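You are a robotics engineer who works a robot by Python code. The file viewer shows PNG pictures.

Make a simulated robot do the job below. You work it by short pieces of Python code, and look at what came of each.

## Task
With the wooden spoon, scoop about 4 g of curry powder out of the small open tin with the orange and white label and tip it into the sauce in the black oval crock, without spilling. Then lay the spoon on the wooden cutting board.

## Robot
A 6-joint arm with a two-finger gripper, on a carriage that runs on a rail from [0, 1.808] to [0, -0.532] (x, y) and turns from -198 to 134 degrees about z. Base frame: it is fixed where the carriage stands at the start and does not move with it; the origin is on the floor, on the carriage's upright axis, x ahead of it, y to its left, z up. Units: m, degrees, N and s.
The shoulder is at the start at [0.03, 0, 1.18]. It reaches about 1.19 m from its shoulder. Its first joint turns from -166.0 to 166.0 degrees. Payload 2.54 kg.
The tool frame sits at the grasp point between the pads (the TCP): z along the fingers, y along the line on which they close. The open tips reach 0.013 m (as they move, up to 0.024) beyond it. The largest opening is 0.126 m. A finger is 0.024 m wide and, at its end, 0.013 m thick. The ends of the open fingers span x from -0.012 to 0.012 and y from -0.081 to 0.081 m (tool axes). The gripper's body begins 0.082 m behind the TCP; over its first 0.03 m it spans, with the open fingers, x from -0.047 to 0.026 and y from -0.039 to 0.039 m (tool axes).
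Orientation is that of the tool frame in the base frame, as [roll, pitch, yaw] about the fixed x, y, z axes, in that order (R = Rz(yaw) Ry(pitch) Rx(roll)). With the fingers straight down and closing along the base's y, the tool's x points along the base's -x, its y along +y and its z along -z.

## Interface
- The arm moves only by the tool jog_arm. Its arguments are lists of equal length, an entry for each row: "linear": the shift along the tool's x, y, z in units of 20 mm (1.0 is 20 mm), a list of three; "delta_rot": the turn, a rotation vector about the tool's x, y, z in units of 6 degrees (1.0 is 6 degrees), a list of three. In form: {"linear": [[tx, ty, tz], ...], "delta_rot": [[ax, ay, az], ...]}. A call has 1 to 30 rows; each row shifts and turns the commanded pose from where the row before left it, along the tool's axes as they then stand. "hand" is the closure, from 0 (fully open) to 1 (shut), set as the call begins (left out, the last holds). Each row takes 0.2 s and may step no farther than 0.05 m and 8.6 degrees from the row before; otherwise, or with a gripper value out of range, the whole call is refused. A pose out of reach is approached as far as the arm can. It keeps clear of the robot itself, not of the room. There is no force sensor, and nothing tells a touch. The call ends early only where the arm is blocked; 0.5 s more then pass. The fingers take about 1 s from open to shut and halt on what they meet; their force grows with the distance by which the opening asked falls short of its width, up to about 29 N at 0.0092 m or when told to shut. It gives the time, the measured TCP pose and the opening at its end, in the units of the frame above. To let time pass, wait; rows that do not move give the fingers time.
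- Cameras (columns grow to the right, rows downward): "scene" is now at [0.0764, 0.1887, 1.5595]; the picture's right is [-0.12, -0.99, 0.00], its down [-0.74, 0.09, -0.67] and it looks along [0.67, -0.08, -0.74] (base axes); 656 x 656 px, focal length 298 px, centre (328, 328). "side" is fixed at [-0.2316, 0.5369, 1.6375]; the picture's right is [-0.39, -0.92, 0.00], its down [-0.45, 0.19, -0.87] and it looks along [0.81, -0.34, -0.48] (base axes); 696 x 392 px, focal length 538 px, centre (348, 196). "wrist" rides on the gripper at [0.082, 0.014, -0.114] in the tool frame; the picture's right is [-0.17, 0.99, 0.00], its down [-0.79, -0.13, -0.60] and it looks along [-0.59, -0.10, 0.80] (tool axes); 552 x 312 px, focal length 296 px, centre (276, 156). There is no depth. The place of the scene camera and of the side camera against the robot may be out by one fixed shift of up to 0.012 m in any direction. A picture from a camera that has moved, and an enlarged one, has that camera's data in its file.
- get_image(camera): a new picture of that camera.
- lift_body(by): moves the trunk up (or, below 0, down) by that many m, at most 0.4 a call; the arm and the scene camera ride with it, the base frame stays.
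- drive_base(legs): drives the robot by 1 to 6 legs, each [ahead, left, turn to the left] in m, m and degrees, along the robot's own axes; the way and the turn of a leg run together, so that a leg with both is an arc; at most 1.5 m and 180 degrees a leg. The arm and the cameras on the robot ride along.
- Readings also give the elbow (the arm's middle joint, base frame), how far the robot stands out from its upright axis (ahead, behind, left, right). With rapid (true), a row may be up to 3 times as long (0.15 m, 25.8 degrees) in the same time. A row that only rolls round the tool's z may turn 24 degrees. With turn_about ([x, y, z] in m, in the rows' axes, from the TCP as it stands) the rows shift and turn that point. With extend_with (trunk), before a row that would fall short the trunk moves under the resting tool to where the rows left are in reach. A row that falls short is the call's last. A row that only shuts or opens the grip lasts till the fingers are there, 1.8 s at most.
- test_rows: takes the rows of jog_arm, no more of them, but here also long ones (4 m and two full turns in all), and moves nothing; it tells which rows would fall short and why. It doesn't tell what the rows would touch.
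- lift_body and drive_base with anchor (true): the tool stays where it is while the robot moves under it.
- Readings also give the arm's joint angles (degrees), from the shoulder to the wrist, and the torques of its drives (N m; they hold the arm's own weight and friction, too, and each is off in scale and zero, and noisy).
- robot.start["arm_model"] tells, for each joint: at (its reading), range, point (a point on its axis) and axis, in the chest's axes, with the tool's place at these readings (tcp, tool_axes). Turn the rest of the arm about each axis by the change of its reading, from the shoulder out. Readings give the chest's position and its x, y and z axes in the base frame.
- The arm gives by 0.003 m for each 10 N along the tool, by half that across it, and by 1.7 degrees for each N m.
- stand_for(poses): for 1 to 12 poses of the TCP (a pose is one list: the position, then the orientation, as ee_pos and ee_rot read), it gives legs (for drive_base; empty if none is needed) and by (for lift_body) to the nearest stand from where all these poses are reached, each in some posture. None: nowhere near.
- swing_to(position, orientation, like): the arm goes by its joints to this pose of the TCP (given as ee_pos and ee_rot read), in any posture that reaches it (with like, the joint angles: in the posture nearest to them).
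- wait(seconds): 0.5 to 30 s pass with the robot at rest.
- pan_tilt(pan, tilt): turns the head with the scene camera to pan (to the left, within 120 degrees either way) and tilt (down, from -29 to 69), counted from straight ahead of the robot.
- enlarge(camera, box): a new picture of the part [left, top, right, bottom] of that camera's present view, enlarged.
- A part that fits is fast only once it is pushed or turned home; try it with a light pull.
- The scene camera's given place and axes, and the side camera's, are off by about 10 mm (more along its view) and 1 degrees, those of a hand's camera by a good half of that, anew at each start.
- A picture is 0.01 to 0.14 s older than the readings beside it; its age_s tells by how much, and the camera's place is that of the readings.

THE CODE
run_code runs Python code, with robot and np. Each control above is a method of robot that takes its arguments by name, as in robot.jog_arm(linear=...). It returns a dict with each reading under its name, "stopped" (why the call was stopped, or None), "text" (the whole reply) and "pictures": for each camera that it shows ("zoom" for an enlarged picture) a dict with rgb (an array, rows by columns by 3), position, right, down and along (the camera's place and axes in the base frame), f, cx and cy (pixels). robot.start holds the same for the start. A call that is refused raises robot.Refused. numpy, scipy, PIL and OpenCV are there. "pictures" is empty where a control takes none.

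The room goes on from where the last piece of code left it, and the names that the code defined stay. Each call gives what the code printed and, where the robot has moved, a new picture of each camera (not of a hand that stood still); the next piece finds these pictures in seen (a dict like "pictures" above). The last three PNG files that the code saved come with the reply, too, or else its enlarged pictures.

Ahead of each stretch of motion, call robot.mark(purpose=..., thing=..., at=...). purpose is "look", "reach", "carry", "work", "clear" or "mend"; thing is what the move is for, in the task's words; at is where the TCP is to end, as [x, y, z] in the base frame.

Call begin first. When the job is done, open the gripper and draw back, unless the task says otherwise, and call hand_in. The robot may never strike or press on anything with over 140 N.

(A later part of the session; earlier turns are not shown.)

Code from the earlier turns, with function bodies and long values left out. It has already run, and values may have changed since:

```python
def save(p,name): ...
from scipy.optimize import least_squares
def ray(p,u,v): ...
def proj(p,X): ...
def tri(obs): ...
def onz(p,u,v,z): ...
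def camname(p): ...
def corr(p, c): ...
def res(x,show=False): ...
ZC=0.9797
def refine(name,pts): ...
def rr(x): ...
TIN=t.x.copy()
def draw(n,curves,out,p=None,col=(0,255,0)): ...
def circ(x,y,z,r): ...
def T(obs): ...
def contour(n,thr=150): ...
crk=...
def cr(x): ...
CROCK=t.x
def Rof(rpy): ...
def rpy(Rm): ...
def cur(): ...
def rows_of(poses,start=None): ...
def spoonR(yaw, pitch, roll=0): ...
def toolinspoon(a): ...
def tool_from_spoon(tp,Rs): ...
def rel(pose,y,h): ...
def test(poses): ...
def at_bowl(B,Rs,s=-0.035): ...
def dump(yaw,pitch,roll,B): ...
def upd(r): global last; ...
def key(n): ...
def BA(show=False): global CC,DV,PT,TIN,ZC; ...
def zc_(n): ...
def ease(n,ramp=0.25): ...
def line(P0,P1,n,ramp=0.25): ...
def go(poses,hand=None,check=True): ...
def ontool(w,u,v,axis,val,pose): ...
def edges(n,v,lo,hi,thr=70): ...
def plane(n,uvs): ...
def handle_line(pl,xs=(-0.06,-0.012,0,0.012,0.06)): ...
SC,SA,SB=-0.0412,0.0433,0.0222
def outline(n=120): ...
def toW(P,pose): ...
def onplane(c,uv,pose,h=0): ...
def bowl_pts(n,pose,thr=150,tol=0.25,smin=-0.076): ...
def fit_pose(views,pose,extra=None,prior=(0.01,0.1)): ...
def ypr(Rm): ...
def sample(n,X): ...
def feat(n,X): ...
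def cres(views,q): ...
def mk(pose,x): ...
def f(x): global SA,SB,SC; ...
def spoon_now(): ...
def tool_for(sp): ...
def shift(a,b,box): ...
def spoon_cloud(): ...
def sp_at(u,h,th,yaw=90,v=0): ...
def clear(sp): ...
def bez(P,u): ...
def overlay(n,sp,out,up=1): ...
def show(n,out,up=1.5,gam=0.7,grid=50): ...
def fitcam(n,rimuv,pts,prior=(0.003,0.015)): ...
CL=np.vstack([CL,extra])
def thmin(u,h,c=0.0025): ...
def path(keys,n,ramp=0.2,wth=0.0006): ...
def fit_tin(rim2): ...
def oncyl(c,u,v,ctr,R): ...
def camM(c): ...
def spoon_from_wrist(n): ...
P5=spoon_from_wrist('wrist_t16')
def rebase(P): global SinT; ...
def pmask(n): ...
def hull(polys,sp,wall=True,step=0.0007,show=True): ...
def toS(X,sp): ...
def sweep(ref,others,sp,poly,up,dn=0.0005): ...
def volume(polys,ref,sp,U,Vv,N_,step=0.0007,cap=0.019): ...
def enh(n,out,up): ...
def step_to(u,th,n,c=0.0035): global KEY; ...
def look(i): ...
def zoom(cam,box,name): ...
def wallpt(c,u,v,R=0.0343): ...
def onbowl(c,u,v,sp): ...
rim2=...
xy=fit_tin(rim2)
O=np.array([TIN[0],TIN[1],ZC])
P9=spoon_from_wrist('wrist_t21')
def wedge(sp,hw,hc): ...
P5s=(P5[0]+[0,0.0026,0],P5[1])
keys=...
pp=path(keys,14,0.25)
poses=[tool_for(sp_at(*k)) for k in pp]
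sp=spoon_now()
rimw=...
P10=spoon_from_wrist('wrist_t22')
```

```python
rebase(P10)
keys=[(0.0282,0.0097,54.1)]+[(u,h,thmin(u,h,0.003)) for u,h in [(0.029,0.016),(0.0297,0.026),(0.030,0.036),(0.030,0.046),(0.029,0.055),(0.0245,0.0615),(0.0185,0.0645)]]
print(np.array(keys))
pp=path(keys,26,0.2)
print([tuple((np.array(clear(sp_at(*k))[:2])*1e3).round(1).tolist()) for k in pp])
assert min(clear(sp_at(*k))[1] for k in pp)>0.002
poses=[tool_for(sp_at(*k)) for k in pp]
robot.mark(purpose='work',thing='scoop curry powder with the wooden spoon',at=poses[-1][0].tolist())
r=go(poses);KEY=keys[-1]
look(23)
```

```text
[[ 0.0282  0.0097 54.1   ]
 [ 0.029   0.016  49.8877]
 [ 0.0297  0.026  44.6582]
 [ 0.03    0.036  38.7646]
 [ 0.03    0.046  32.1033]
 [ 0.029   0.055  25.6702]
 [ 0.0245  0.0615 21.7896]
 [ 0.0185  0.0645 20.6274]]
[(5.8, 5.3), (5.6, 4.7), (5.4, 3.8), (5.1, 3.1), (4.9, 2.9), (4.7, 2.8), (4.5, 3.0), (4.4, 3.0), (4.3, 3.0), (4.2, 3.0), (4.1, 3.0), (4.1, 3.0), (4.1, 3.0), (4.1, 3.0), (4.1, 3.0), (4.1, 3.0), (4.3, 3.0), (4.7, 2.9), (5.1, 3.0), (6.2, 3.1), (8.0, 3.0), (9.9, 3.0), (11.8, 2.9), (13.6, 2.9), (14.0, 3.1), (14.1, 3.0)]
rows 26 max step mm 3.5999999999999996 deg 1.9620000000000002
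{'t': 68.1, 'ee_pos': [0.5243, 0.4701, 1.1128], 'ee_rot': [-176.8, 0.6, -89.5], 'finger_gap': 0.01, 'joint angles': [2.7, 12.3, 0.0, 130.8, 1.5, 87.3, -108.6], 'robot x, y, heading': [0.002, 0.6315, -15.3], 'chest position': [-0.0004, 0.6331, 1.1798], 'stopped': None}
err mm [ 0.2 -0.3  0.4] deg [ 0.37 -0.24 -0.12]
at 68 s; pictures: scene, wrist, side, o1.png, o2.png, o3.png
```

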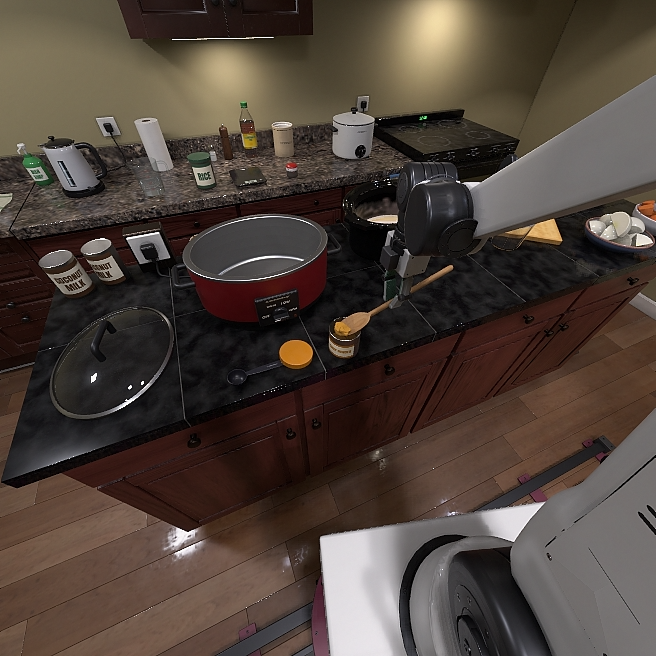

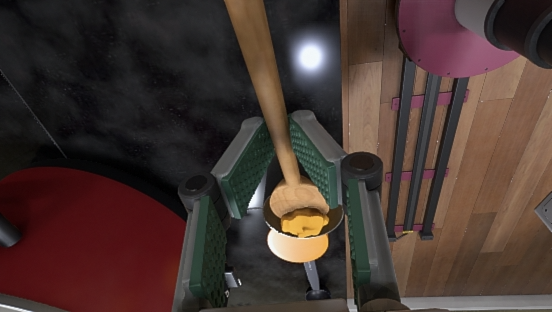

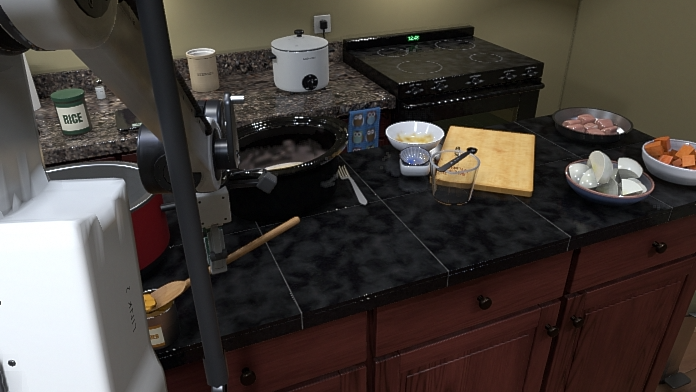

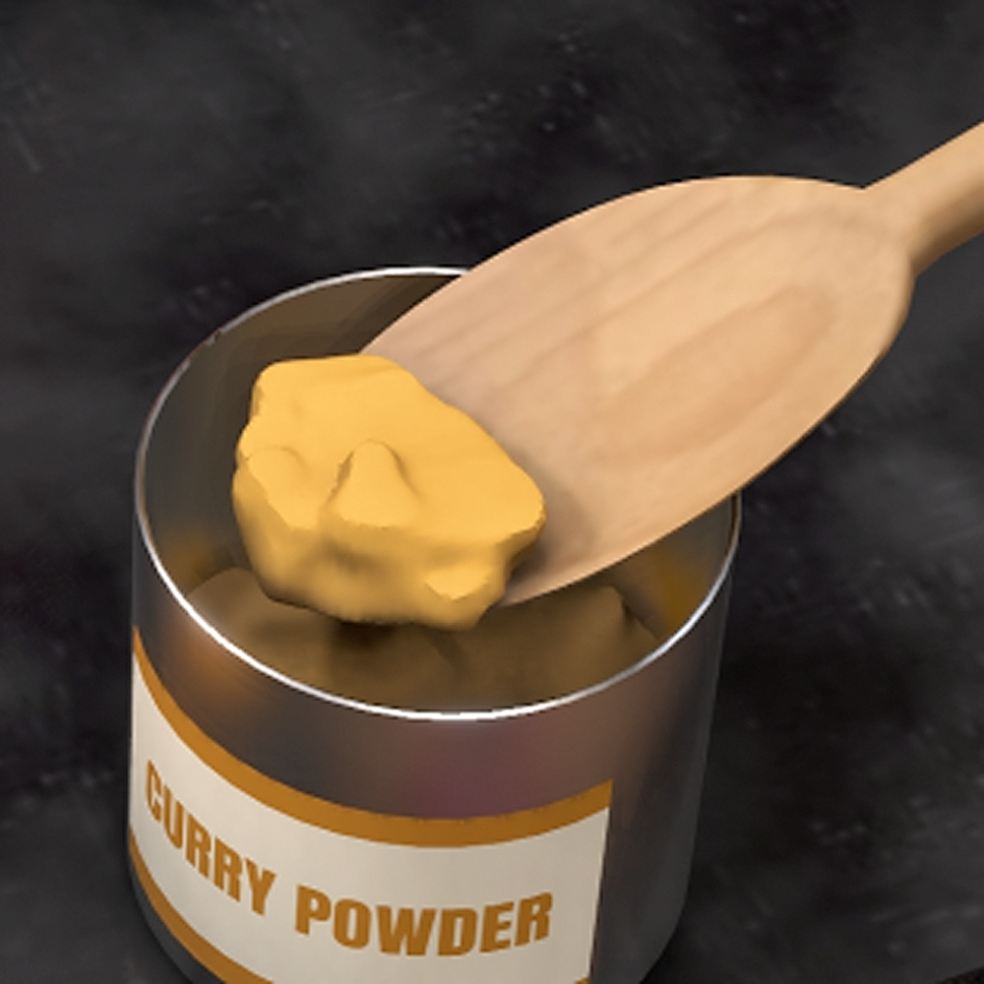

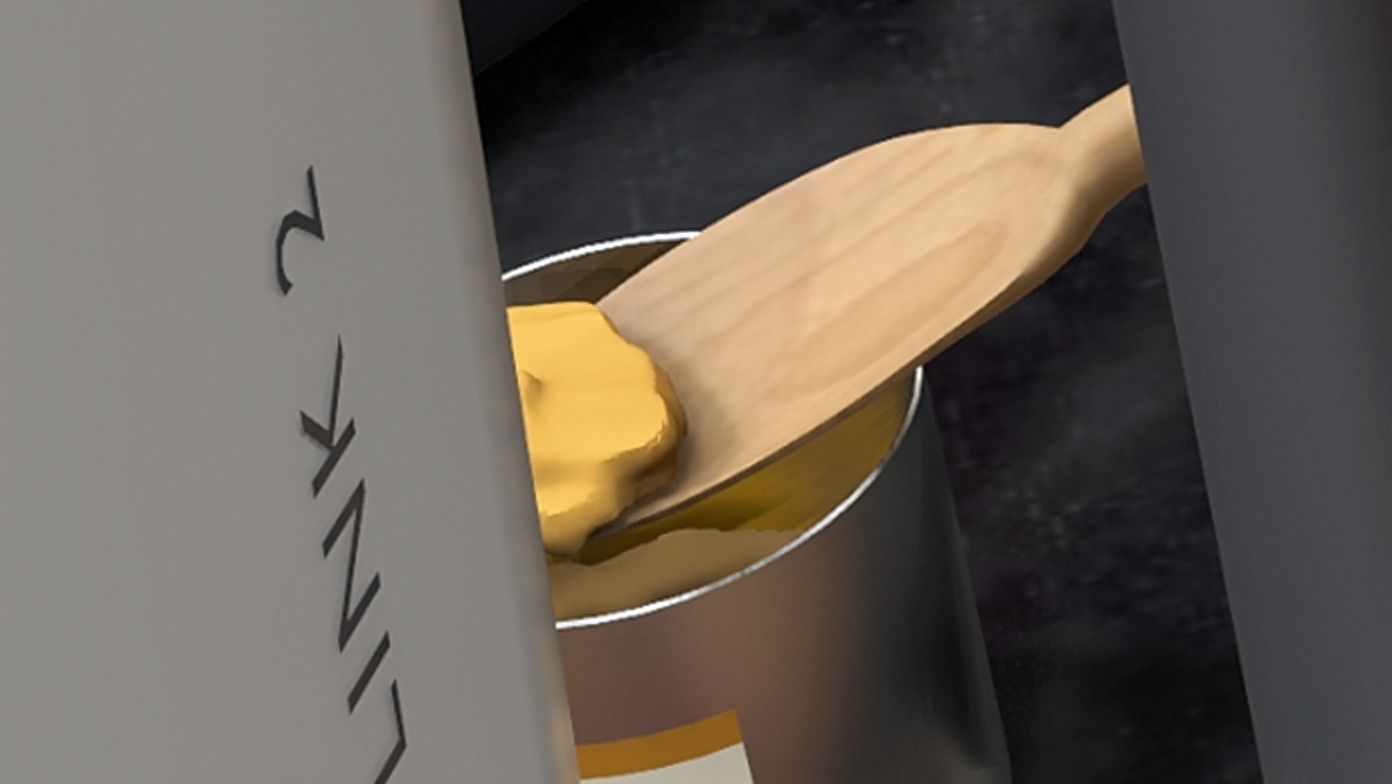

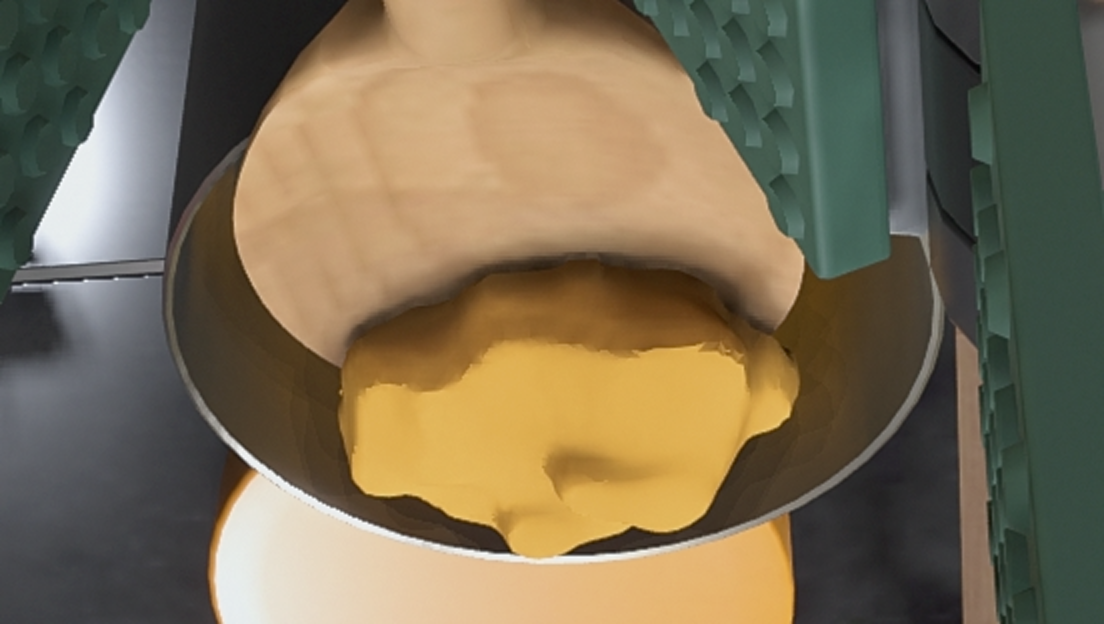

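```python
rim2={'scene_h23':np.array([(137,480),(160,400),(220,332),(310,285),(400,270),(460,270),(740,505),(725,580),(670,650),(570,700),(450,716),(330,698),(230,645),(160,565)])/1.5}
xy=fit_tin(rim2);TIN[:2]=xy;O=np.array([TIN[0],TIN[1],ZC])
rimw=np.array([(245,145),(190,210),(166,290),(190,380),(260,468),(370,530),(480,556),(620,558),(720,540),(820,490),(900,410),(938,320),(930,255)])/2
fitcam('wrist_h23',rimw,[])
P11=spoon_from_wrist('wrist_h23')
vv={'scene_h23':np.array([(390,330),(480,263),(560,222),(660,187),(880,355),(830,415),(750,485),(650,545),(540,595)])/1.5,
'side_h23':np.array([(620,288),(710,228),(790,181),(870,145),(960,322),(880,380),(790,443),(700,495),(630,527)])/2,
'wrist_h23':np.array([(235,215),(245,265),(272,313),(320,355),(803,280),(785,320)])/2}
P11=fit_pose(vv,P11,prior=(0.0015,0.01));print(P11[0]-O,ypr(P11[1]),spoon_now()[0]-O)
def m3(a=None,b=None,c_=None,i=23,sp=None):
    o=[]
    if a:o.append((f'scene_h{i}',a[0]/1.5,a[1]/1.5))
    if b:o.append((f'side_h{i}',b[0]/2,b[1]/2))
    if c_:o.append((f'wrist_h{i}',c_[0]/2,c_[1]/2))
    X,e=T(o);print((toS(X,sp or P11)*1e3).round(1),(np.array(e)*1e3).round(1),'h',round((X[2]-ZC)*1e3,1))
m3((540,520),(668,428),(730,348));m3((378,357),(595,302),(370,387));m3((455,582),(560,508),(770,405));m3((372,443),None,(550,462));m3((272,452),None,(535,535));m3((265,365),None,(360,490));m3((447,405),(642,350),(495,345));m3((375,520),None,(680,520))
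poly23={'scene_h23':([(265,365),(300,356),(370,352),(405,372),(445,402),(475,420),(530,475),(545,505),(540,540),(515,565),(500,600),(470,628),(420,622),(340,620),(270,598),(245,550),(232,490),(238,440),(253,405),(252,385)],1.5),
'side_h23':([(505,307),(590,300),(610,320),(625,340),(655,355),(680,400),(688,430),(675,480),(620,510),(585,540),(570,555),(540,550),(300,600),(300,300)],2),
'wrist_h23':([(343,370),(352,338),(410,307),(450,298),(490,273),(590,258),(690,272),(740,315),(780,345),(798,380),(790,418),(750,437),(715,500),(680,530),(635,527),(570,552),(535,558),(510,548),(490,526),(445,515),(420,497),(370,494),(353,478),(340,420)],2)}
U,Vv,M,N_,S_=sweep('scene_h23',['wrist_h23'],P11,*poly23['scene_h23'])
print(np.where(M,np.round(N_*1e3),-9).astype(int)[::8,::8])
W=volume(poly23,'scene_h23',P11,U,Vv,N_)
zoom('scene',[329,314,359,344],'scene_hh23');zoom('wrist',[280,203,335,243],'wrist_hh23')
enh('scene_hh23','o1.png',1.6);enh('wrist_hh23','o2.png',2.4)
```

```text
tin shift mm [-0.0985  0.1766] rms 0.17470210463587135
wrist_h23 [-0.0002  0.0006 -0.0028] [ 0.4181 -0.243  -0.214 ] [-0.3  0.3  0.5 -1.1 -0.2  0.4 -0.2 -0.1  1.3 -0.4 -1.3  0.4  0.  -0.1  0.2 -0.9  0.5 -0.3 -0.2]
rms mm 0.2691760195993869
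[0.0001 0.0196 0.0649] [89.9497 20.7375 -0.2581] [0.0009 0.0185 0.0657]
[-28.7  16.2   4.8] [0.9 1.  0.4] h 79.5
[-22.  -16.6   3.7] [0.3 0.3 0.2] h 76.2
[-15.5  19.3   5.7] [0.6 0.3 0.3] h 75.6
[-15.6  -1.1   9.9] [0.4 0.4] h 79.6
[-5.  -4.  13.6] [0.7 0.7] h 79.3
[ -9.5 -19.6   9.4] [0.2 0.2] h 77.1
[-26.1  -5.2   2.4] [1.1 0.4 0.9] h 76.4
[-11.1  10.8  14.1] [0.4 0.4] h 81.9
[[-9 -9 -9 -9 -9 -9 -9 -9 -9 -9 -9 -9 -9 -9 -9 -9 -9 -9 -9]
 [-9 -9 -9 -9  7  7  6  9  4 -9 -9 -9 -9 -9 -9 -9 -9 -9 -9]
 [-9 -9 -9  8  8  9  8  9  8  7  6 -9 -9 -9 -9 -9 -9 -9 -9]
 [-9 -9  7  8  9  9  8  9  8  9  8  6 -9 -9 -9 -9 -9 -9 -9]
 [-9 -9  7  7  9  9  7  8  7  7  7  6  7  7 -9 -9 -9 -9 -9]
 [-9 -9  7  7  9  8  7  9  7  7  7  5  7  7  7 -9 -9 -9 -9]
 [-9  9  7  5  9  9  4  9  4  4  6  4  4  6  6  6 -9 -9 -9]
 [-9  9  7  5 13  9  7 10 13 13 12  5  8  8  8  7  7 -9 -9]
 [-9  9  9  8 12 11  5 13 13 13 12  4  9  9  9  7 10  6 -9]
 [-9  9  9  8 12 12 10 13 13 13 12  4  8  9  8  8  8  6 -9]
 [-9  9  9  3 10 10  4 12 12 12 12  5  8  9  8  7  7  6 -9]
 [-9 -9  5  3  7  8  8  8  8  9  9  9  9  9  8  7  6  5 -9]
 [-9 -9  3  3  7 -7 -7 -7 -4 -3 -1  0  8  8  7  6  2 -9 -9]
 [-9 -9 -9  4  6  6 -6 -5 -5 -3 -2 -1  4  7  6  5  2 -9 -9]
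 [-9 -9 -9  7  7  7 -6 -4 -4 -3 -2  5  4  6  5  4 -9 -9 -9]
 [-9 -9 -9 -9 -9  6 -7 -5  5 -3  4  3  2  3  3  3 -9 -9 -9]
 [-9 -9 -9 -9 -9 -9 -9 -9 -9 -9 -9 -9 -9 -9 -9 -9 -9 -9 -9]]
hull ml 16.057545 footprint mm2 1149.54
[[ 0  0  0  0  0  0  0  0  0  0  4  8  8  0  0  0  0  0]
 [ 0  0  0  0  0  0  3 10 12 11 11 11 12  8  0  0  0  0]
 [ 0  0  0  0  6 10 12 11 10 10 12 13 12 10  0  0  0  0]
 [ 0  0  0  4  9 11 11 10 10 10 10 12 11 10  7  0  0  0]
 [ 0  0  0  7 10 10 10 10  9 13 16 15 10  8  6  0  0  0]
 [ 0  0  0  9  9 10 10  9 11 14 15 10  1  4  0  0  0  0]
 [ 0  0  0  9  8  8  9 11 13 13  8  1  1  2  0  0  0  0]
 [ 0  0  0  0  8  8  6  8 13 11  2  0  0  0  0  0  0  0]
 [ 0  0  0  0  0  6  9  9  7  6  7  6  0  0  0  0  0  0]
 [ 0  0  0  0  0  0  0  4  8  4  5  2  0  0  0  0  0  0]]
skin ml 9.116254 footprint 1012.8299999999999
at 68 s; pictures: o1.png, o2.png
```

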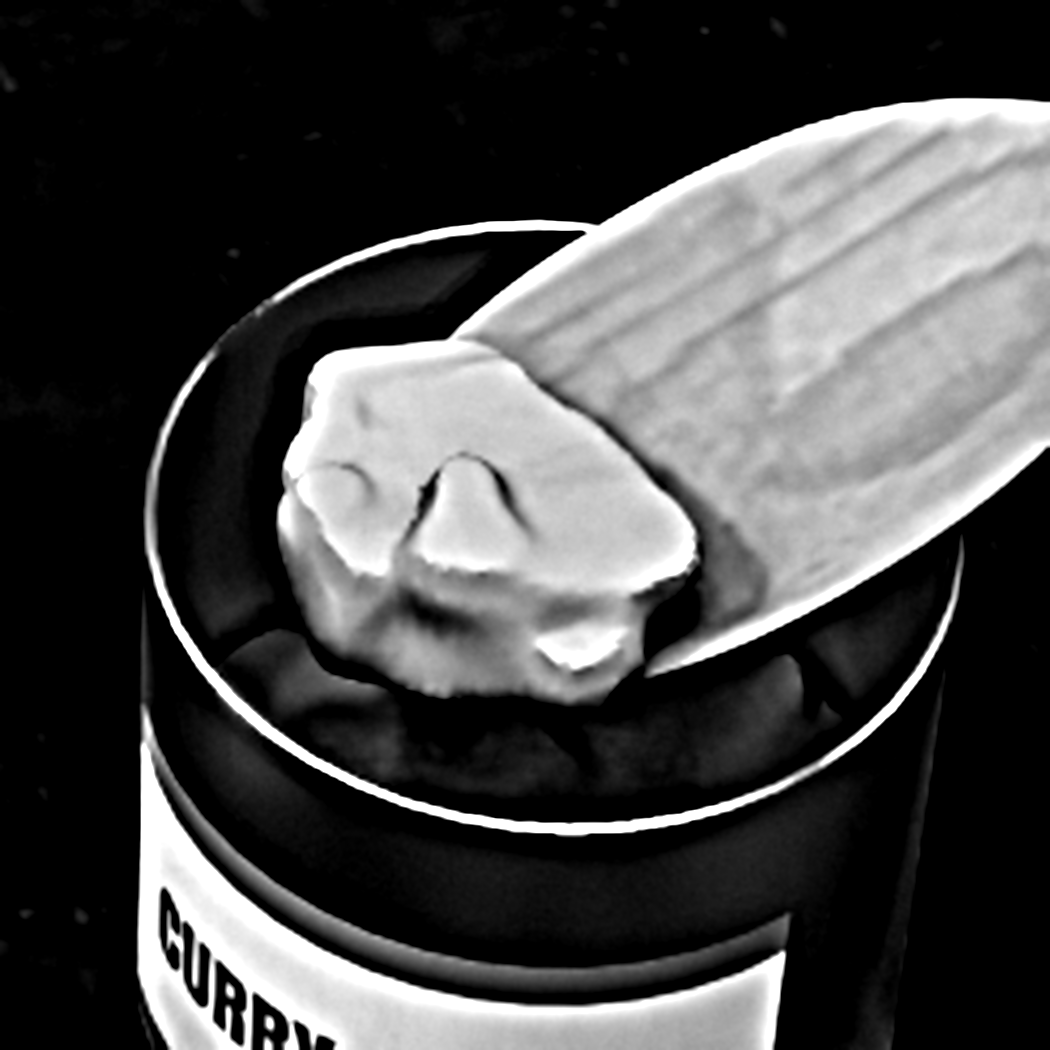

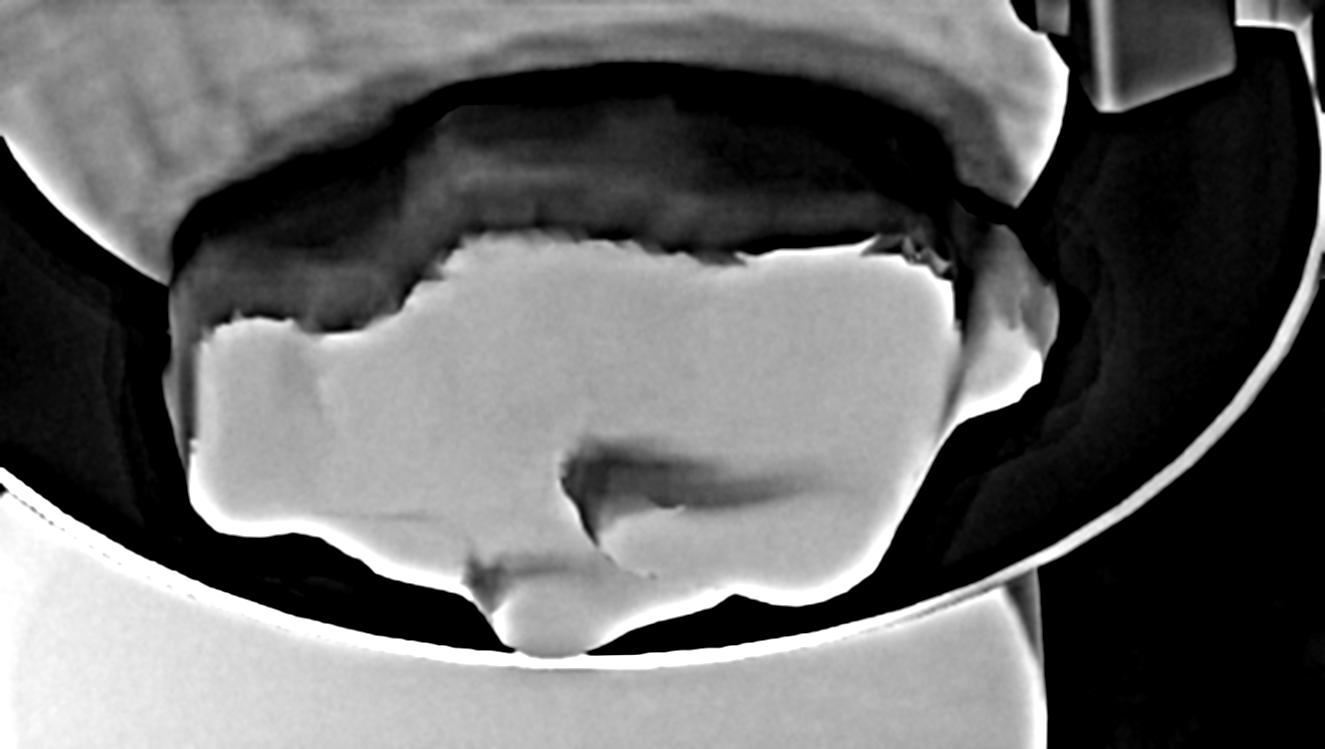

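```python
from scipy.interpolate import RBFInterpolator
tp_=np.array([[-28.7,16.2,4.8],[-22,-16.6,3.7],[-15.5,19.3,5.7],[-15.6,-1.1,9.9],[-5,-4,13.6],[-9.5,-19.6,9.4],[-26.1,-5.2,2.6],[-11.1,10.8,14.1],[-19,-3,6.5],[-19,12,9.0],[-12,-9,9.0]])/1e3
f_=RBFInterpolator(tp_[:,:2],tp_[:,2],kernel='linear',degree=1)
step=0.0007
V=hull(poly23,P11,wall=False,show=False)
s_,l_,n_=np.meshgrid(np.arange(-0.085,0.008,step),np.arange(-0.03,0.03,step),np.arange(-0.007,0.028,step),indexing='ij')
top=f_(np.stack([s_[...,0].ravel(),l_[...,0].ravel()],1)).reshape(s_.shape[:2])
W=V&(n_<=top[...,None]);th=W.sum(2)*step*1e3
print(np.round(th[::4,::4]).astype(int)[(th[::4,::4]>0).any(1)]);print(W.sum()*step**3*1e6)
from scipy.ndimage import binary_opening,distance_transform_edt
def eroded(W,d):
    r2=((s_-SC)/SA)**2+(l_/SB)**2;solid=(n_<=-0.0055*np.clip(1-r2,0,1))&(r2<1)
    return ((distance_transform_edt(W|solid)*step>d+step/2)&W).sum()*step**3*1e6
print([round(eroded(W,d),1) for d in (0.0004,0.001,0.0015)])
```

```text
hull ml 16.057545 footprint mm2 1149.54
[[ 0  0  0  0  0  0  0  0  0  0  0  0  1  5  6  5  1  0  0  0  0  0]
 [ 0  0  0  0  0  0  0  0  3  7  8  8  9 10  9  8  7  3  0  0  0  0]
 [ 0  0  0  0  0  0  2  7  8  8  9 10 10 10 10 10  9  5  0  0  0  0]
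 [ 0  0  0  0  3  6  7  8  9  9 10 11 11 12 11 11 10  7  4  0  0  0]
 [ 0  0  0  0  6  8  8  9 10 10 12 13 13 13 13 12 10  8  4  0  0  0]
 [ 0  0  0  0  7  8  9 10 11 12 13 14 14 15 14 13 10  8  6  0  0  0]
 [ 0  0  0  0  8  8 10 10 12 13 14 15 15 15 15 15 12  8  4  0  0  0]
 [ 0  0  0  0 10 10 11 11 13 14 15 15 16 16 16 15 11  6  0  0  0  0]
 [ 0  0  0  0  8 10 10 13 13 15 15 15 16 15 15 13  9  1  0  0  0  0]
 [ 0  0  0  0  0  6 10 11 13 15 15 15 15 14 13 12  6  0  0  0  0  0]
 [ 0  0  0  0  0  0  6  9 12 14 15 14 13 12 13  8  1  0  0  0  0  0]
 [ 0  0  0  0  0  0  0  2  6  9 13 13 12 10  8  2  0  0  0  0  0  0]]
11.676749000000001
[np.float64(10.3), np.float64(9.4), np.float64(8.2)]
at 68 s; pictures: none, as the robot has not moved
```

```python
crk['scene_crock1']=[(44,240),(70,180),(150,128),(260,104),(400,104),(560,178),(586,230),(560,290),(480,335),(380,358),(290,360),(150,345),(62,292)]
t=least_squares(cr,CROCK);CROCK=t.x;print('crock',t.x,np.std(t.fun))
inner={'scene_crock1':[(100,250),(125,195),(200,160),(320,143),(430,155),(505,190),(530,235),(505,285),(440,322),(320,347),(220,340),(130,305)]}
for z_ in (1.112,):
    P=np.array([onz(zc_('scene_crock1'),u,v,z_) for u,v in inner['scene_crock1']]);print(P[:,:2].min(0),P[:,:2].max(0))
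# sauce: far edge seen from three places
sa={'scene_crock1':[(172,327),(230,307),(300,300),(370,307),(422,326)],'side_crock':[(257,210),(300,196),(350,189),(392,187)],'scene_crock':[(222,299),(280,275),(330,261),(420,255),(448,259)],'wrist_crock':[(260,208),(300,213),(350,208),(400,192),(440,163)]}
def sr(x):
    r=[]
    for n,ps in sa.items():
        for u,v in ps:
            X=onz(zc_(n),u,v,x[0])[:2]-CROCK[:2];c,s2=np.cos(CROCK[5]),np.sin(CROCK[5])
            r.append((np.hypot((c*X[0]+s2*X[1])/x[1],(-s2*X[0]+c*X[1])/x[2])-1)*0.1)
    return np.array(r)
t=least_squares(sr,[1.02,0.1,0.13]);print('sauce z, semi axes',t.x,np.std(t.fun));SAUCE=t.x
red={'scene_1':[(183,255),(200,231),(240,216),(290,215),(322,227),(326,245),(300,270),(250,283),(200,277)],'scene_0':[(2,245),(40,226),(100,215),(145,220),(155,235),(125,262),(60,280),(10,278)],'side_0':[(20,175),(80,162),(140,163),(161,180),(140,212),(80,235),(20,243)]}
def rr2(x):
    r=[]
    for n,ps in red.items():
        for u,v in ps:
            X=onz(zc_(n),u,v,x[2])[:2]-x[:2];c,s2=np.cos(x[5]),np.sin(x[5])
            r.append((np.hypot((c*X[0]+s2*X[1])/x[3],(-s2*X[0]+c*X[1])/x[4])-1)*0.14)
    return np.array(r)
t=least_squares(rr2,[0.77,0.72,1.14,0.13,0.17,0.1]);print('red',t.x,np.std(t.fun))
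rebase(P11)
for yaw in (40,50,60):
  for pr in [(85,0),(72,-50),(62,-80)]:
    q=[tool_for((np.array([0.885,0.262,1.165]),spoonR(yaw,-3))),tool_for((np.array([0.885,0.262,1.09]),spoonR(yaw,42,pr[1]*0.15))),tool_for((np.array([0.885,0.262,1.07]),spoonR(yaw,*pr)))]
    print(yaw,pr,q[-1][0],test(q)[:110])
```

```text
crock [0.9041 0.2472 1.1259 0.1438 0.1792 0.4586] 0.0023524805350260587
[0.7944 0.1049] [1.0206 0.381 ]
sauce z, semi axes [1.0115 0.1061 0.1348] 0.0016563268324916224
red [ 0.7893  0.7029  1.1423  0.1488  0.1762 -0.0708] 0.0038141821482576767
40 (85, 0) [0.8864 0.2634 1.2178] would fall short: row 3 (row 3: the arm is stretched; short by 0.09 m and 37.0 degrees; no clear posture reach
40 (72, -50) [0.8496 0.2474 1.2128] every row is in reach
40 (62, -80) [0.8243 0.2302 1.201 ] every row is in reach
50 (85, 0) [0.8861 0.2637 1.2178] would fall short: row 3 (row 3: the arm is stretched; short by 0.086 m and 35.0 degrees; no clear posture reac
50 (72, -50) [0.8527 0.2414 1.2128] every row is in reach
50 (62, -80) [0.8307 0.2201 1.201 ] every row is in reach
60 (85, 0) [0.8858 0.2638 1.2178] would fall short: row 3 (row 3: the arm is stretched; short by 0.063 m and 26.0 degrees; no clear posture reac
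60 (72, -50) [0.8568 0.2361 1.2128] every row is in reach
60 (62, -80) [0.8388 0.2113 1.201 ] every row is in reach
at 68 s; pictures: scene, wrist, side
```

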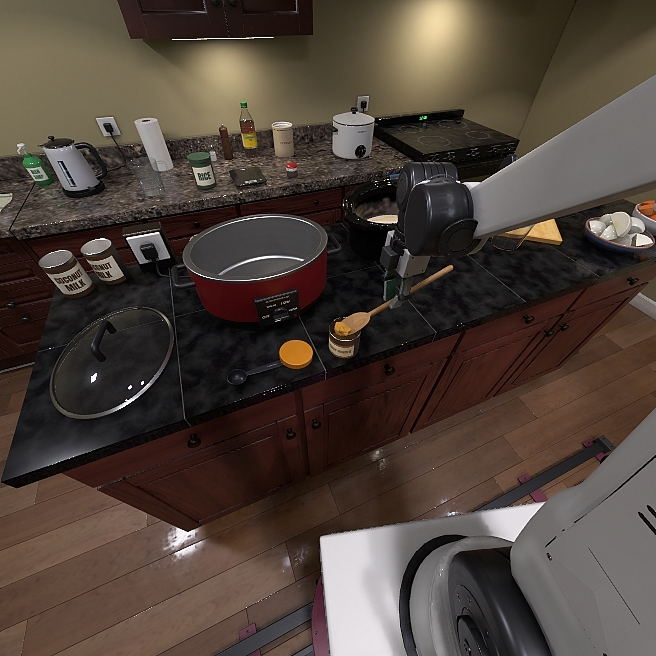

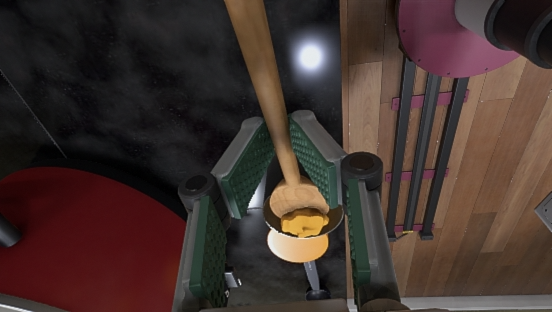

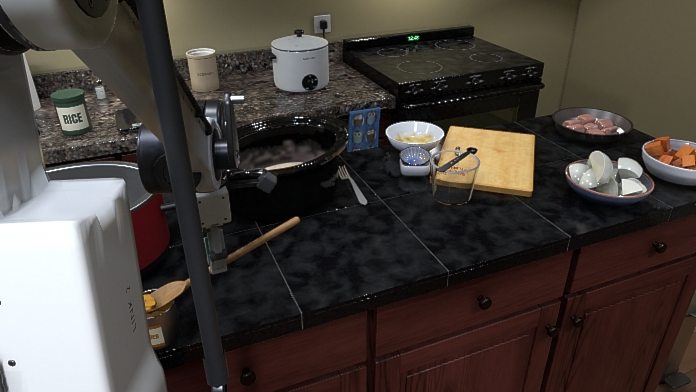

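```python
def ss_(t,a,b):
    x=np.clip((t-a)/(b-a),0,1);return x*x*(3-2*x)
s0=spoon_now();a0=ypr(s0[1]);END=np.array([0.888,0.260,1.168])
ps=[]
for i in range(1,31):
    t=i/30;e=ss_(t,0.2,1)
    pos=np.r_[s0[0][:2]+(END[:2]-s0[0][:2])*e,s0[0][2]+(END[2]-s0[0][2])*ss_(t,0,0.55)]
    ps.append((pos,spoonR(a0[0]+(50-a0[0])*e,a0[1]+(-3-a0[1])*ss_(t,0,0.33),a0[2]*(1-e))))
for q in ps[:14]: print(q[0],ypr(q[1]).round(1),(np.array(clear(q)[:2])*1e3).round(1))
assert min(min(clear(q)[:2]) for q in ps)>0.002
poses=[tool_for(q) for q in ps]
robot.mark(purpose='carry',thing='spoonful of curry powder to the black oval crock',at=poses[-1][0].tolist())
r=go(poses)
zoom('wrist',[258,180,348,245],'wrist_h24')
zoom('scene',[335,155,455,275],'scene_c24');zoom('side',[195,90,385,230],'side_c24')
show('scene_c24','o1.png',1.3,0.85);show('side_c24','o2.png',1.6,0.85);show('wrist_h24','o3.png',2,0.85)
```

```text
[0.5247 0.6024 1.0481] [89.9 20.1 -0.3] [13.9  4.4]
[0.5247 0.6024 1.0517] [89.9 18.2 -0.3] [14.2  6.1]
[0.5247 0.6024 1.0574] [89.9 15.5 -0.3] [15.1  9. ]
[0.5247 0.6024 1.0647] [89.9 12.2 -0.3] [18.  13.2]
[0.5247 0.6024 1.0735] [89.9  8.7 -0.3] [23.7 18.6]
[0.5247 0.6024 1.0832] [89.9  5.1 -0.3] [31.6 25.1]
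[0.5265 0.6007 1.0937] [89.7  1.9 -0.3] [40.5 32.5]
[0.5318 0.5957 1.1047] [89.2 -0.7 -0.3] [49.1 41. ]
[0.5403 0.5877 1.1156] [88.2 -2.4 -0.2] [59.4 50.8]
[0.5516 0.577  1.1264] [87.  -3.  -0.2] [1000.    62.5]
[0.5654 0.564  1.1366] [85.5 -3.  -0.2] [1000.    75.8]
[0.5815 0.5489 1.1459] [83.7 -3.  -0.2] [1000.    90.9]
[0.5994 0.532  1.154 ] [81.7 -3.  -0.2] [1000.  108.]
[0.6189 0.5136 1.1605] [79.6 -3.  -0.2] [1000.   127.3]
rows 30 max step mm 25.419999999999998 deg 3.5519999999999996
{'t': 74.6, 'ee_pos': [0.7935, 0.1458, 1.1719], 'ee_rot': [-176.8, 24.2, -129.3], 'finger_gap': 0.01, 'joint angles': [22.8, 56.1, 0.0, 95.8, 24.2, 86.3, -88.9], 'robot x, y, heading': [0.002, 0.6315, -15.3], 'chest position': [-0.0003, 0.633, 1.1798], 'stopped': None}
err mm [ 0.6 -1.2 -3.2] deg [-0.13  0.06  0.18]
at 75 s; pictures: scene, wrist, side, o1.png, o2.png, o3.png
```

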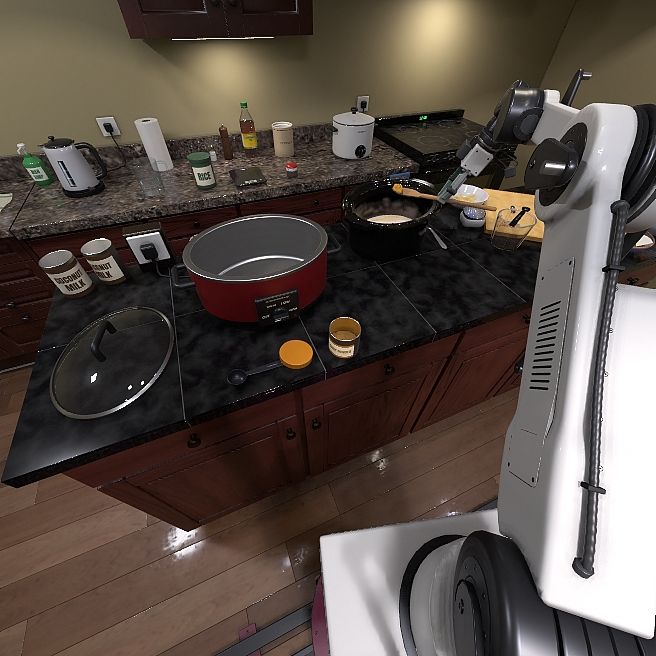

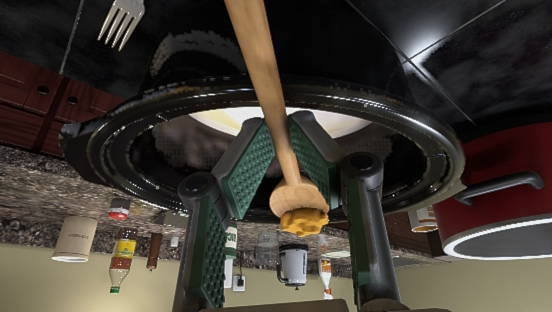

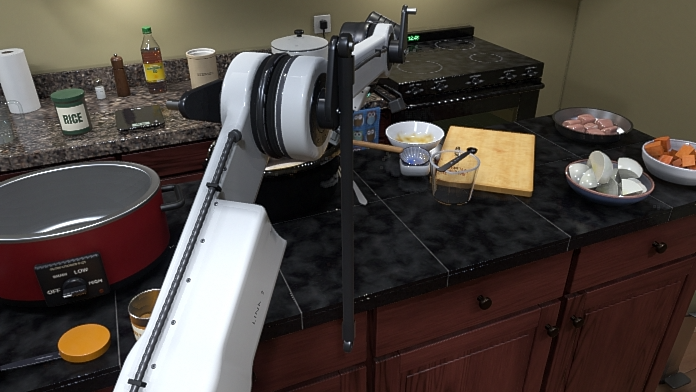

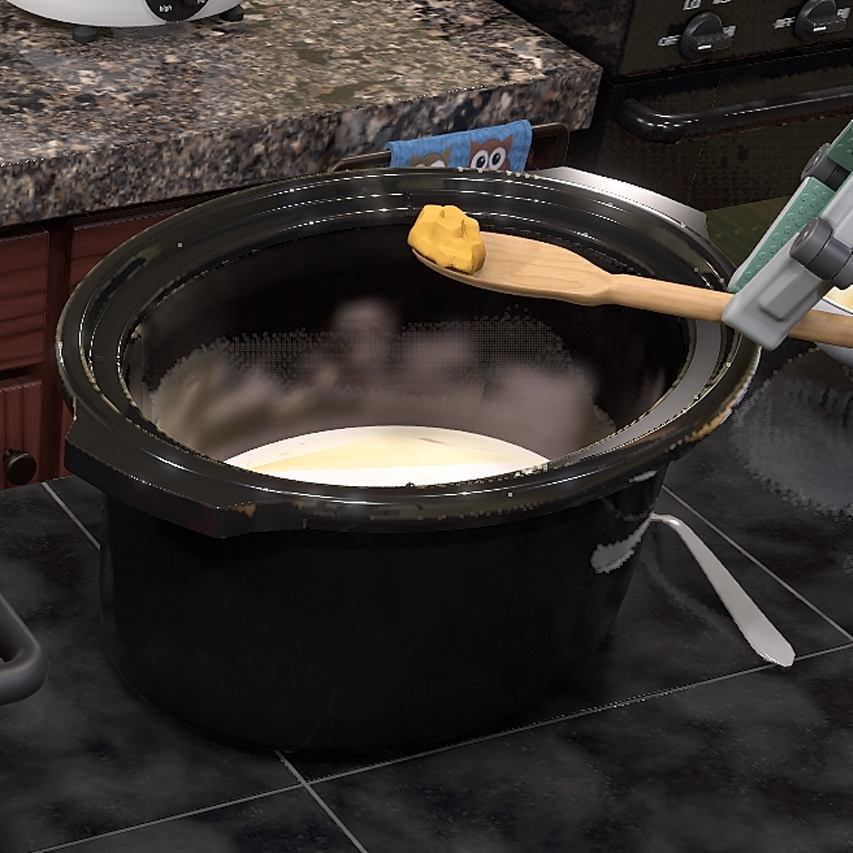

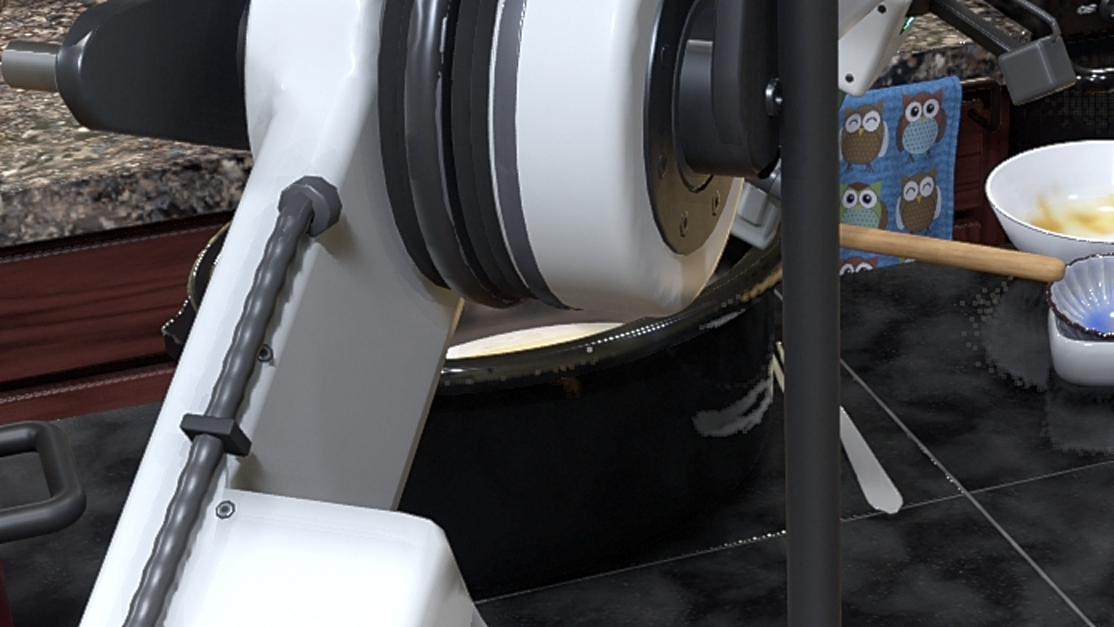

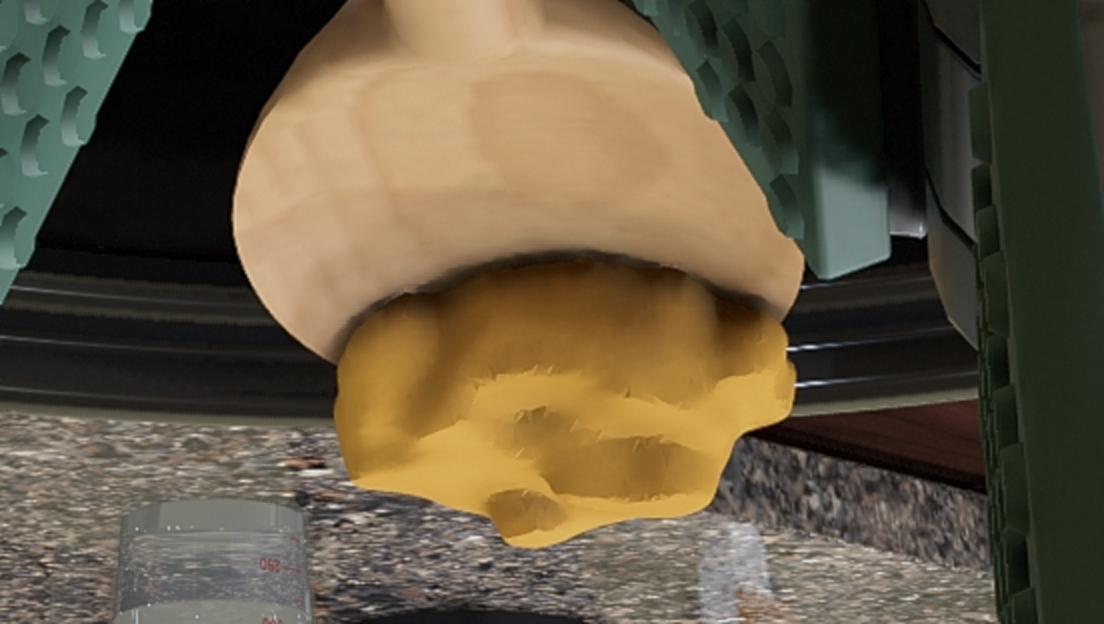

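```python
zoom('scene',[385,172,435,207],'scene_p24')
def hand_cloud():
    P=[[x,y,z] for x in (-0.014,0.014) for y,z in [(-0.02,0.022),(0.02,0.022),(-0.042,-0.03),(0.042,-0.03),(0.03,0),(-0.03,0)]]
    P+=[[x,y,z] for x in (-0.075,-0.047,0,0.03) for y in (-0.05,0,0.05) for z in (-0.08,-0.11,-0.14,-0.18,-0.24,-0.29)]
    P+=[[x,y,z] for x in (0.06,0.11) for y in (-0.012,0.04) for z in (-0.09,-0.14)]
    return np.array(P)
HC=hand_cloud();SP=np.vstack([CL[::7],[[s_,0,-0.009] for s_ in np.arange(-0.3,-0.08,0.004)]])
def crock_clear(X):
    d=X[:,:2]-CROCK[:2];c,s2=np.cos(CROCK[5]),np.sin(CROCK[5]);a=c*d[:,0]+s2*d[:,1];b=-s2*d[:,0]+c*d[:,1]
    ri=(1-np.hypot(a/0.106,b/0.135))*0.106;ro=(np.hypot(a/0.146,b/0.20)-1)*0.146
    return np.hypot(np.maximum(np.maximum(ri,ro),0),np.maximum(X[:,2]-1.128,0)).min()
s0=spoon_now();a0=ypr(s0[1]);ps=[]
N=26
for i in range(1,N+1):
    t=i/N;e=ease(N,0.2)[i-1]
    pos=s0[0]+(np.array([0.893,0.257,1.068])-s0[0])*ss_(t,0,0.62)
    ps.append((pos,spoonR(50,a0[1]+(69-a0[1])*e,-62*ss_(t,0.5,1.0))))
poses=[tool_for(q) for q in ps]
print([(round(ypr(q[1])[1]),round(q[0][2],3),round(crock_clear(toW(SP,q))*1e3),round(crock_clear(toW(HC,P))*1e3)) for q,P in zip(ps,poses)], 'normal z',ps[-1][1][2,2])
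assert min(min(crock_clear(toW(SP,q)),crock_clear(toW(HC,P))) for q,P in zip(ps,poses))>0.012
robot.mark(purpose='work',thing='tip the curry powder into the sauce in the black oval crock',at=poses[-1][0].tolist())
r=go(poses)
zoom('wrist',[215,150,395,290],'wrist_h25')
zoom('scene',[335,155,455,275],'scene_c25')
show('scene_p24','o1.png',1.3,0.85);show('scene_c25','o2.png',1.3,0.85);show('wrist_h25','o3.png',2,0.85)
```

```text
[(-2, np.float64(1.163), 20, 19), (-1, np.float64(1.16), 21, 20), (1, np.float64(1.156), 21, 21), (4, np.float64(1.15), 20, 23), (7, np.float64(1.142), 18, 24), (10, np.float64(1.134), 16, 24), (14, np.float64(1.126), 13, 24), (17, np.float64(1.117), 11, 23), (20, np.float64(1.108), 9, 22), (23, np.float64(1.099), 6, 20), (27, np.float64(1.091), 5, 18), (30, np.float64(1.084), 5, 17), (33, np.float64(1.077), 7, 17), (36, np.float64(1.073), 9, 18), (40, np.float64(1.069), 14, 19), (43, np.float64(1.068), 19, 23), (46, np.float64(1.068), 26, 28), (49, np.float64(1.068), 32, 32), (52, np.float64(1.068), 38, 37), (56, np.float64(1.068), 45, 42), (59, np.float64(1.068), 51, 47), (62, np.float64(1.068), 54, 50), (65, np.float64(1.068), 57, 46), (67, np.float64(1.068), 58, 43), (69, np.float64(1.068), 60, 41), (69, np.float64(1.068), 60, 41)] normal z 0.16824356132540735
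Traceback (most recent call last):
  File "code69", line 21, in <module>
    assert min(min(crock_clear(toW(SP,q)),crock_clear(toW(HC,P))) for q,P in zip(ps,poses))>0.012
           ^^^^^^^^^^^^^^^^^^^^^^^^^^^^^^^^^^^^^^^^^^^^^^^^^^^^^^^^^^^^^^^^^^^^^^^^^^^^^^^^^^^^^^
AssertionError
at 75 s; pictures: 217_zoom.png
```

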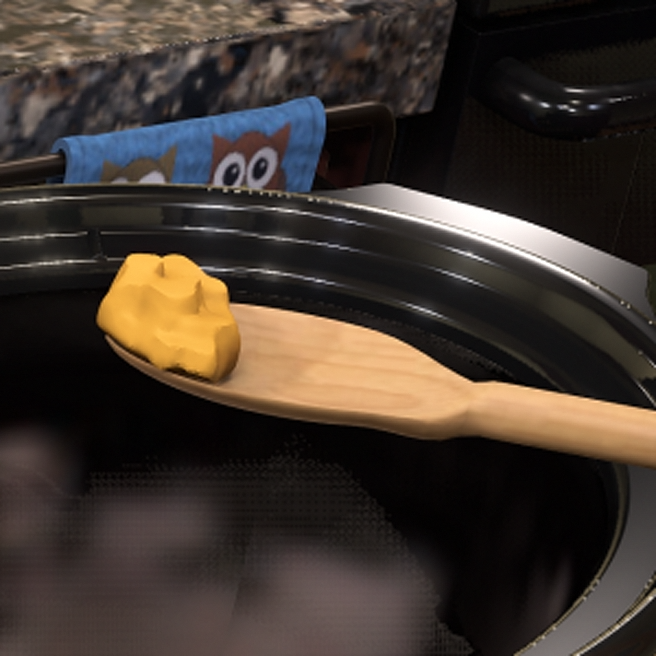

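```python
Pn=spoon_now()
vv={'scene_p24':np.array([(250,305),(300,311),(360,326),(410,347),(106,338),(130,358),(180,382),(260,404),(340,417),(400,423)],float)}
Pn=fit_pose(vv,Pn,prior=(0.003,0.004));print(Pn[0]-spoon_now()[0],ypr(Pn[1]))
overlay('scene_p24',Pn,'o1.png',1.5)
V2=hull({'scene_p24':([(97,320),(104,298),(120,272),(128,255),(160,253),(185,256),(205,274),(226,285),(231,308),(241,340),(238,362),(218,384),(180,378),(150,366),(115,343)],1)},Pn,wall=False,show=False)
W2=W&V2;print('both',W2.sum()*step**3*1e6,[round(eroded(W2,d),1) for d in (0.0004,0.001,0.0015)])
```

```text
rms mm 0.5850547766459171
[0.0003 0.0033 0.0006] [50.1675 -2.9061 -0.5066]
hull ml 21.753403 footprint mm2 1371.02
both 11.369078 [np.float64(10.0), np.float64(9.1), np.float64(7.8)]
at 75 s; pictures: o1.png
```

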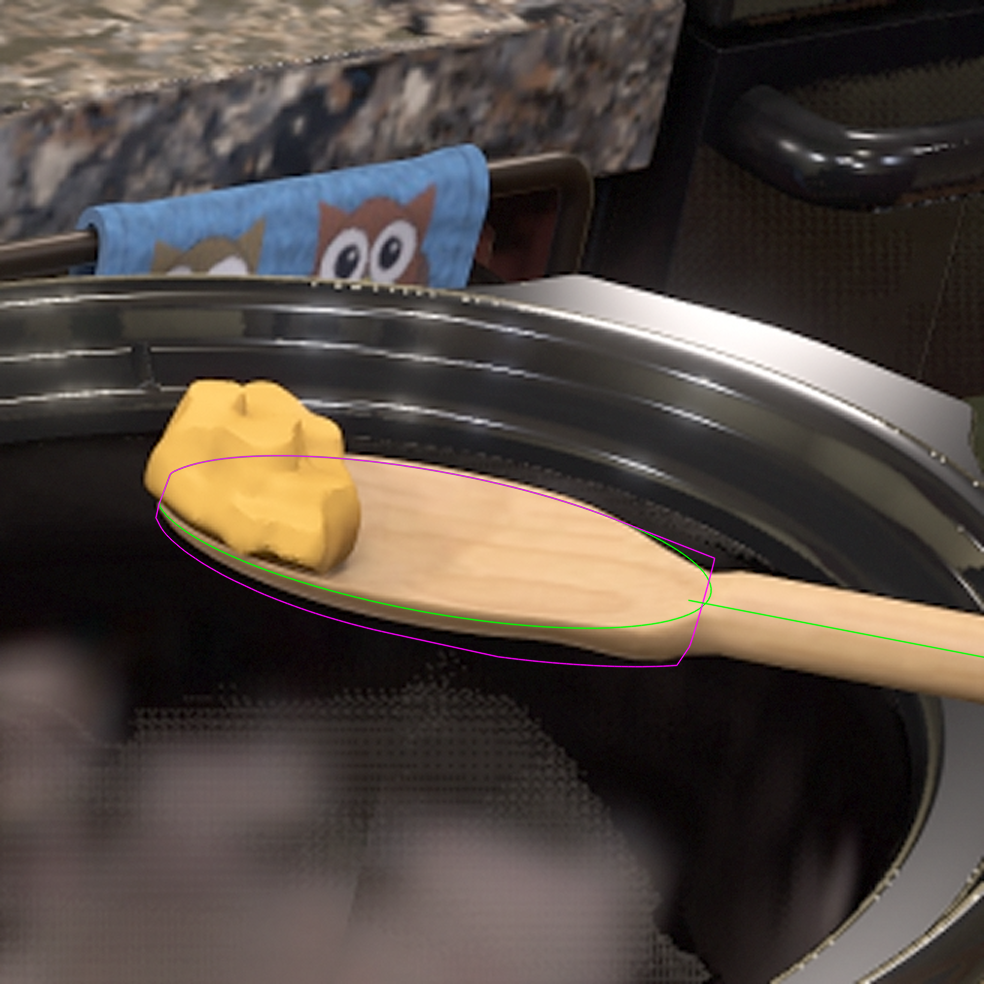

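```python
s0=spoon_now();a0=ypr(s0[1]);ps=[]
N=26;E=ease(N,0.2)
for i in range(1,N+1):
    t=i/N;e=E[i-1]
    pos=s0[0]+(np.array([0.897,0.260,1.072])-s0[0])*ss_(t,0.03,0.70)
    ps.append((pos,spoonR(50,a0[1]+(69-a0[1])*e,-62*ss_(t,0.5,1.0))))
poses=[tool_for(q) for q in ps]
print([(round(ypr(q[1])[1]),round(crock_clear(toW(SP,q))*1e3),round(crock_clear(toW(HC,P))*1e3)) for q,P in zip(ps,poses)])
assert min(min(crock_clear(toW(SP,q)),crock_clear(toW(HC,P))) for q,P in zip(ps,poses))>0.012
robot.mark(purpose='work',thing='tip the curry powder into the sauce in the black oval crock',at=poses[-1][0].tolist())
r=go(poses)
zoom('wrist',[215,150,395,290],'wrist_h25')
zoom('scene',[335,155,455,275],'scene_c25')
show('scene_c25','o2.png',1.3,0.85);show('wrist_h25','o3.png',2,1)
```

```text
[(-2, 21, 20), (-1, 23, 23), (1, 25, 26), (4, 26, 29), (7, 27, 32), (10, 26, 34), (14, 25, 35), (17, 24, 35), (20, 22, 35), (23, 21, 35), (27, 20, 33), (30, 20, 32), (33, 20, 31), (36, 22, 31), (40, 24, 31), (43, 28, 32), (46, 33, 34), (49, 39, 38), (52, 45, 43), (56, 51, 48), (59, 57, 53), (62, 59, 54), (65, 62, 50), (67, 63, 47), (69, 65, 45), (69, 65, 45)]
rows 26 max step mm 7.74 deg 7.836
{'t': 80.1, 'ee_pos': [0.8568, 0.2335, 1.2128], 'ee_rot': [-145.7, -54.0, -95.9], 'finger_gap': 0.01, 'joint angles': [1.9, 39.3, 0.0, 118.7, -48.2, 46.7, -99.2], 'robot x, y, heading': [0.002, 0.6315, -15.3], 'chest position': [-0.0004, 0.633, 1.1798], 'stopped': None}
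err mm [-0.3  0.5  1. ] deg [ 0.22  0.35 -0.15]
at 80 s; pictures: scene, wrist, side, o2.png, o3.png
```

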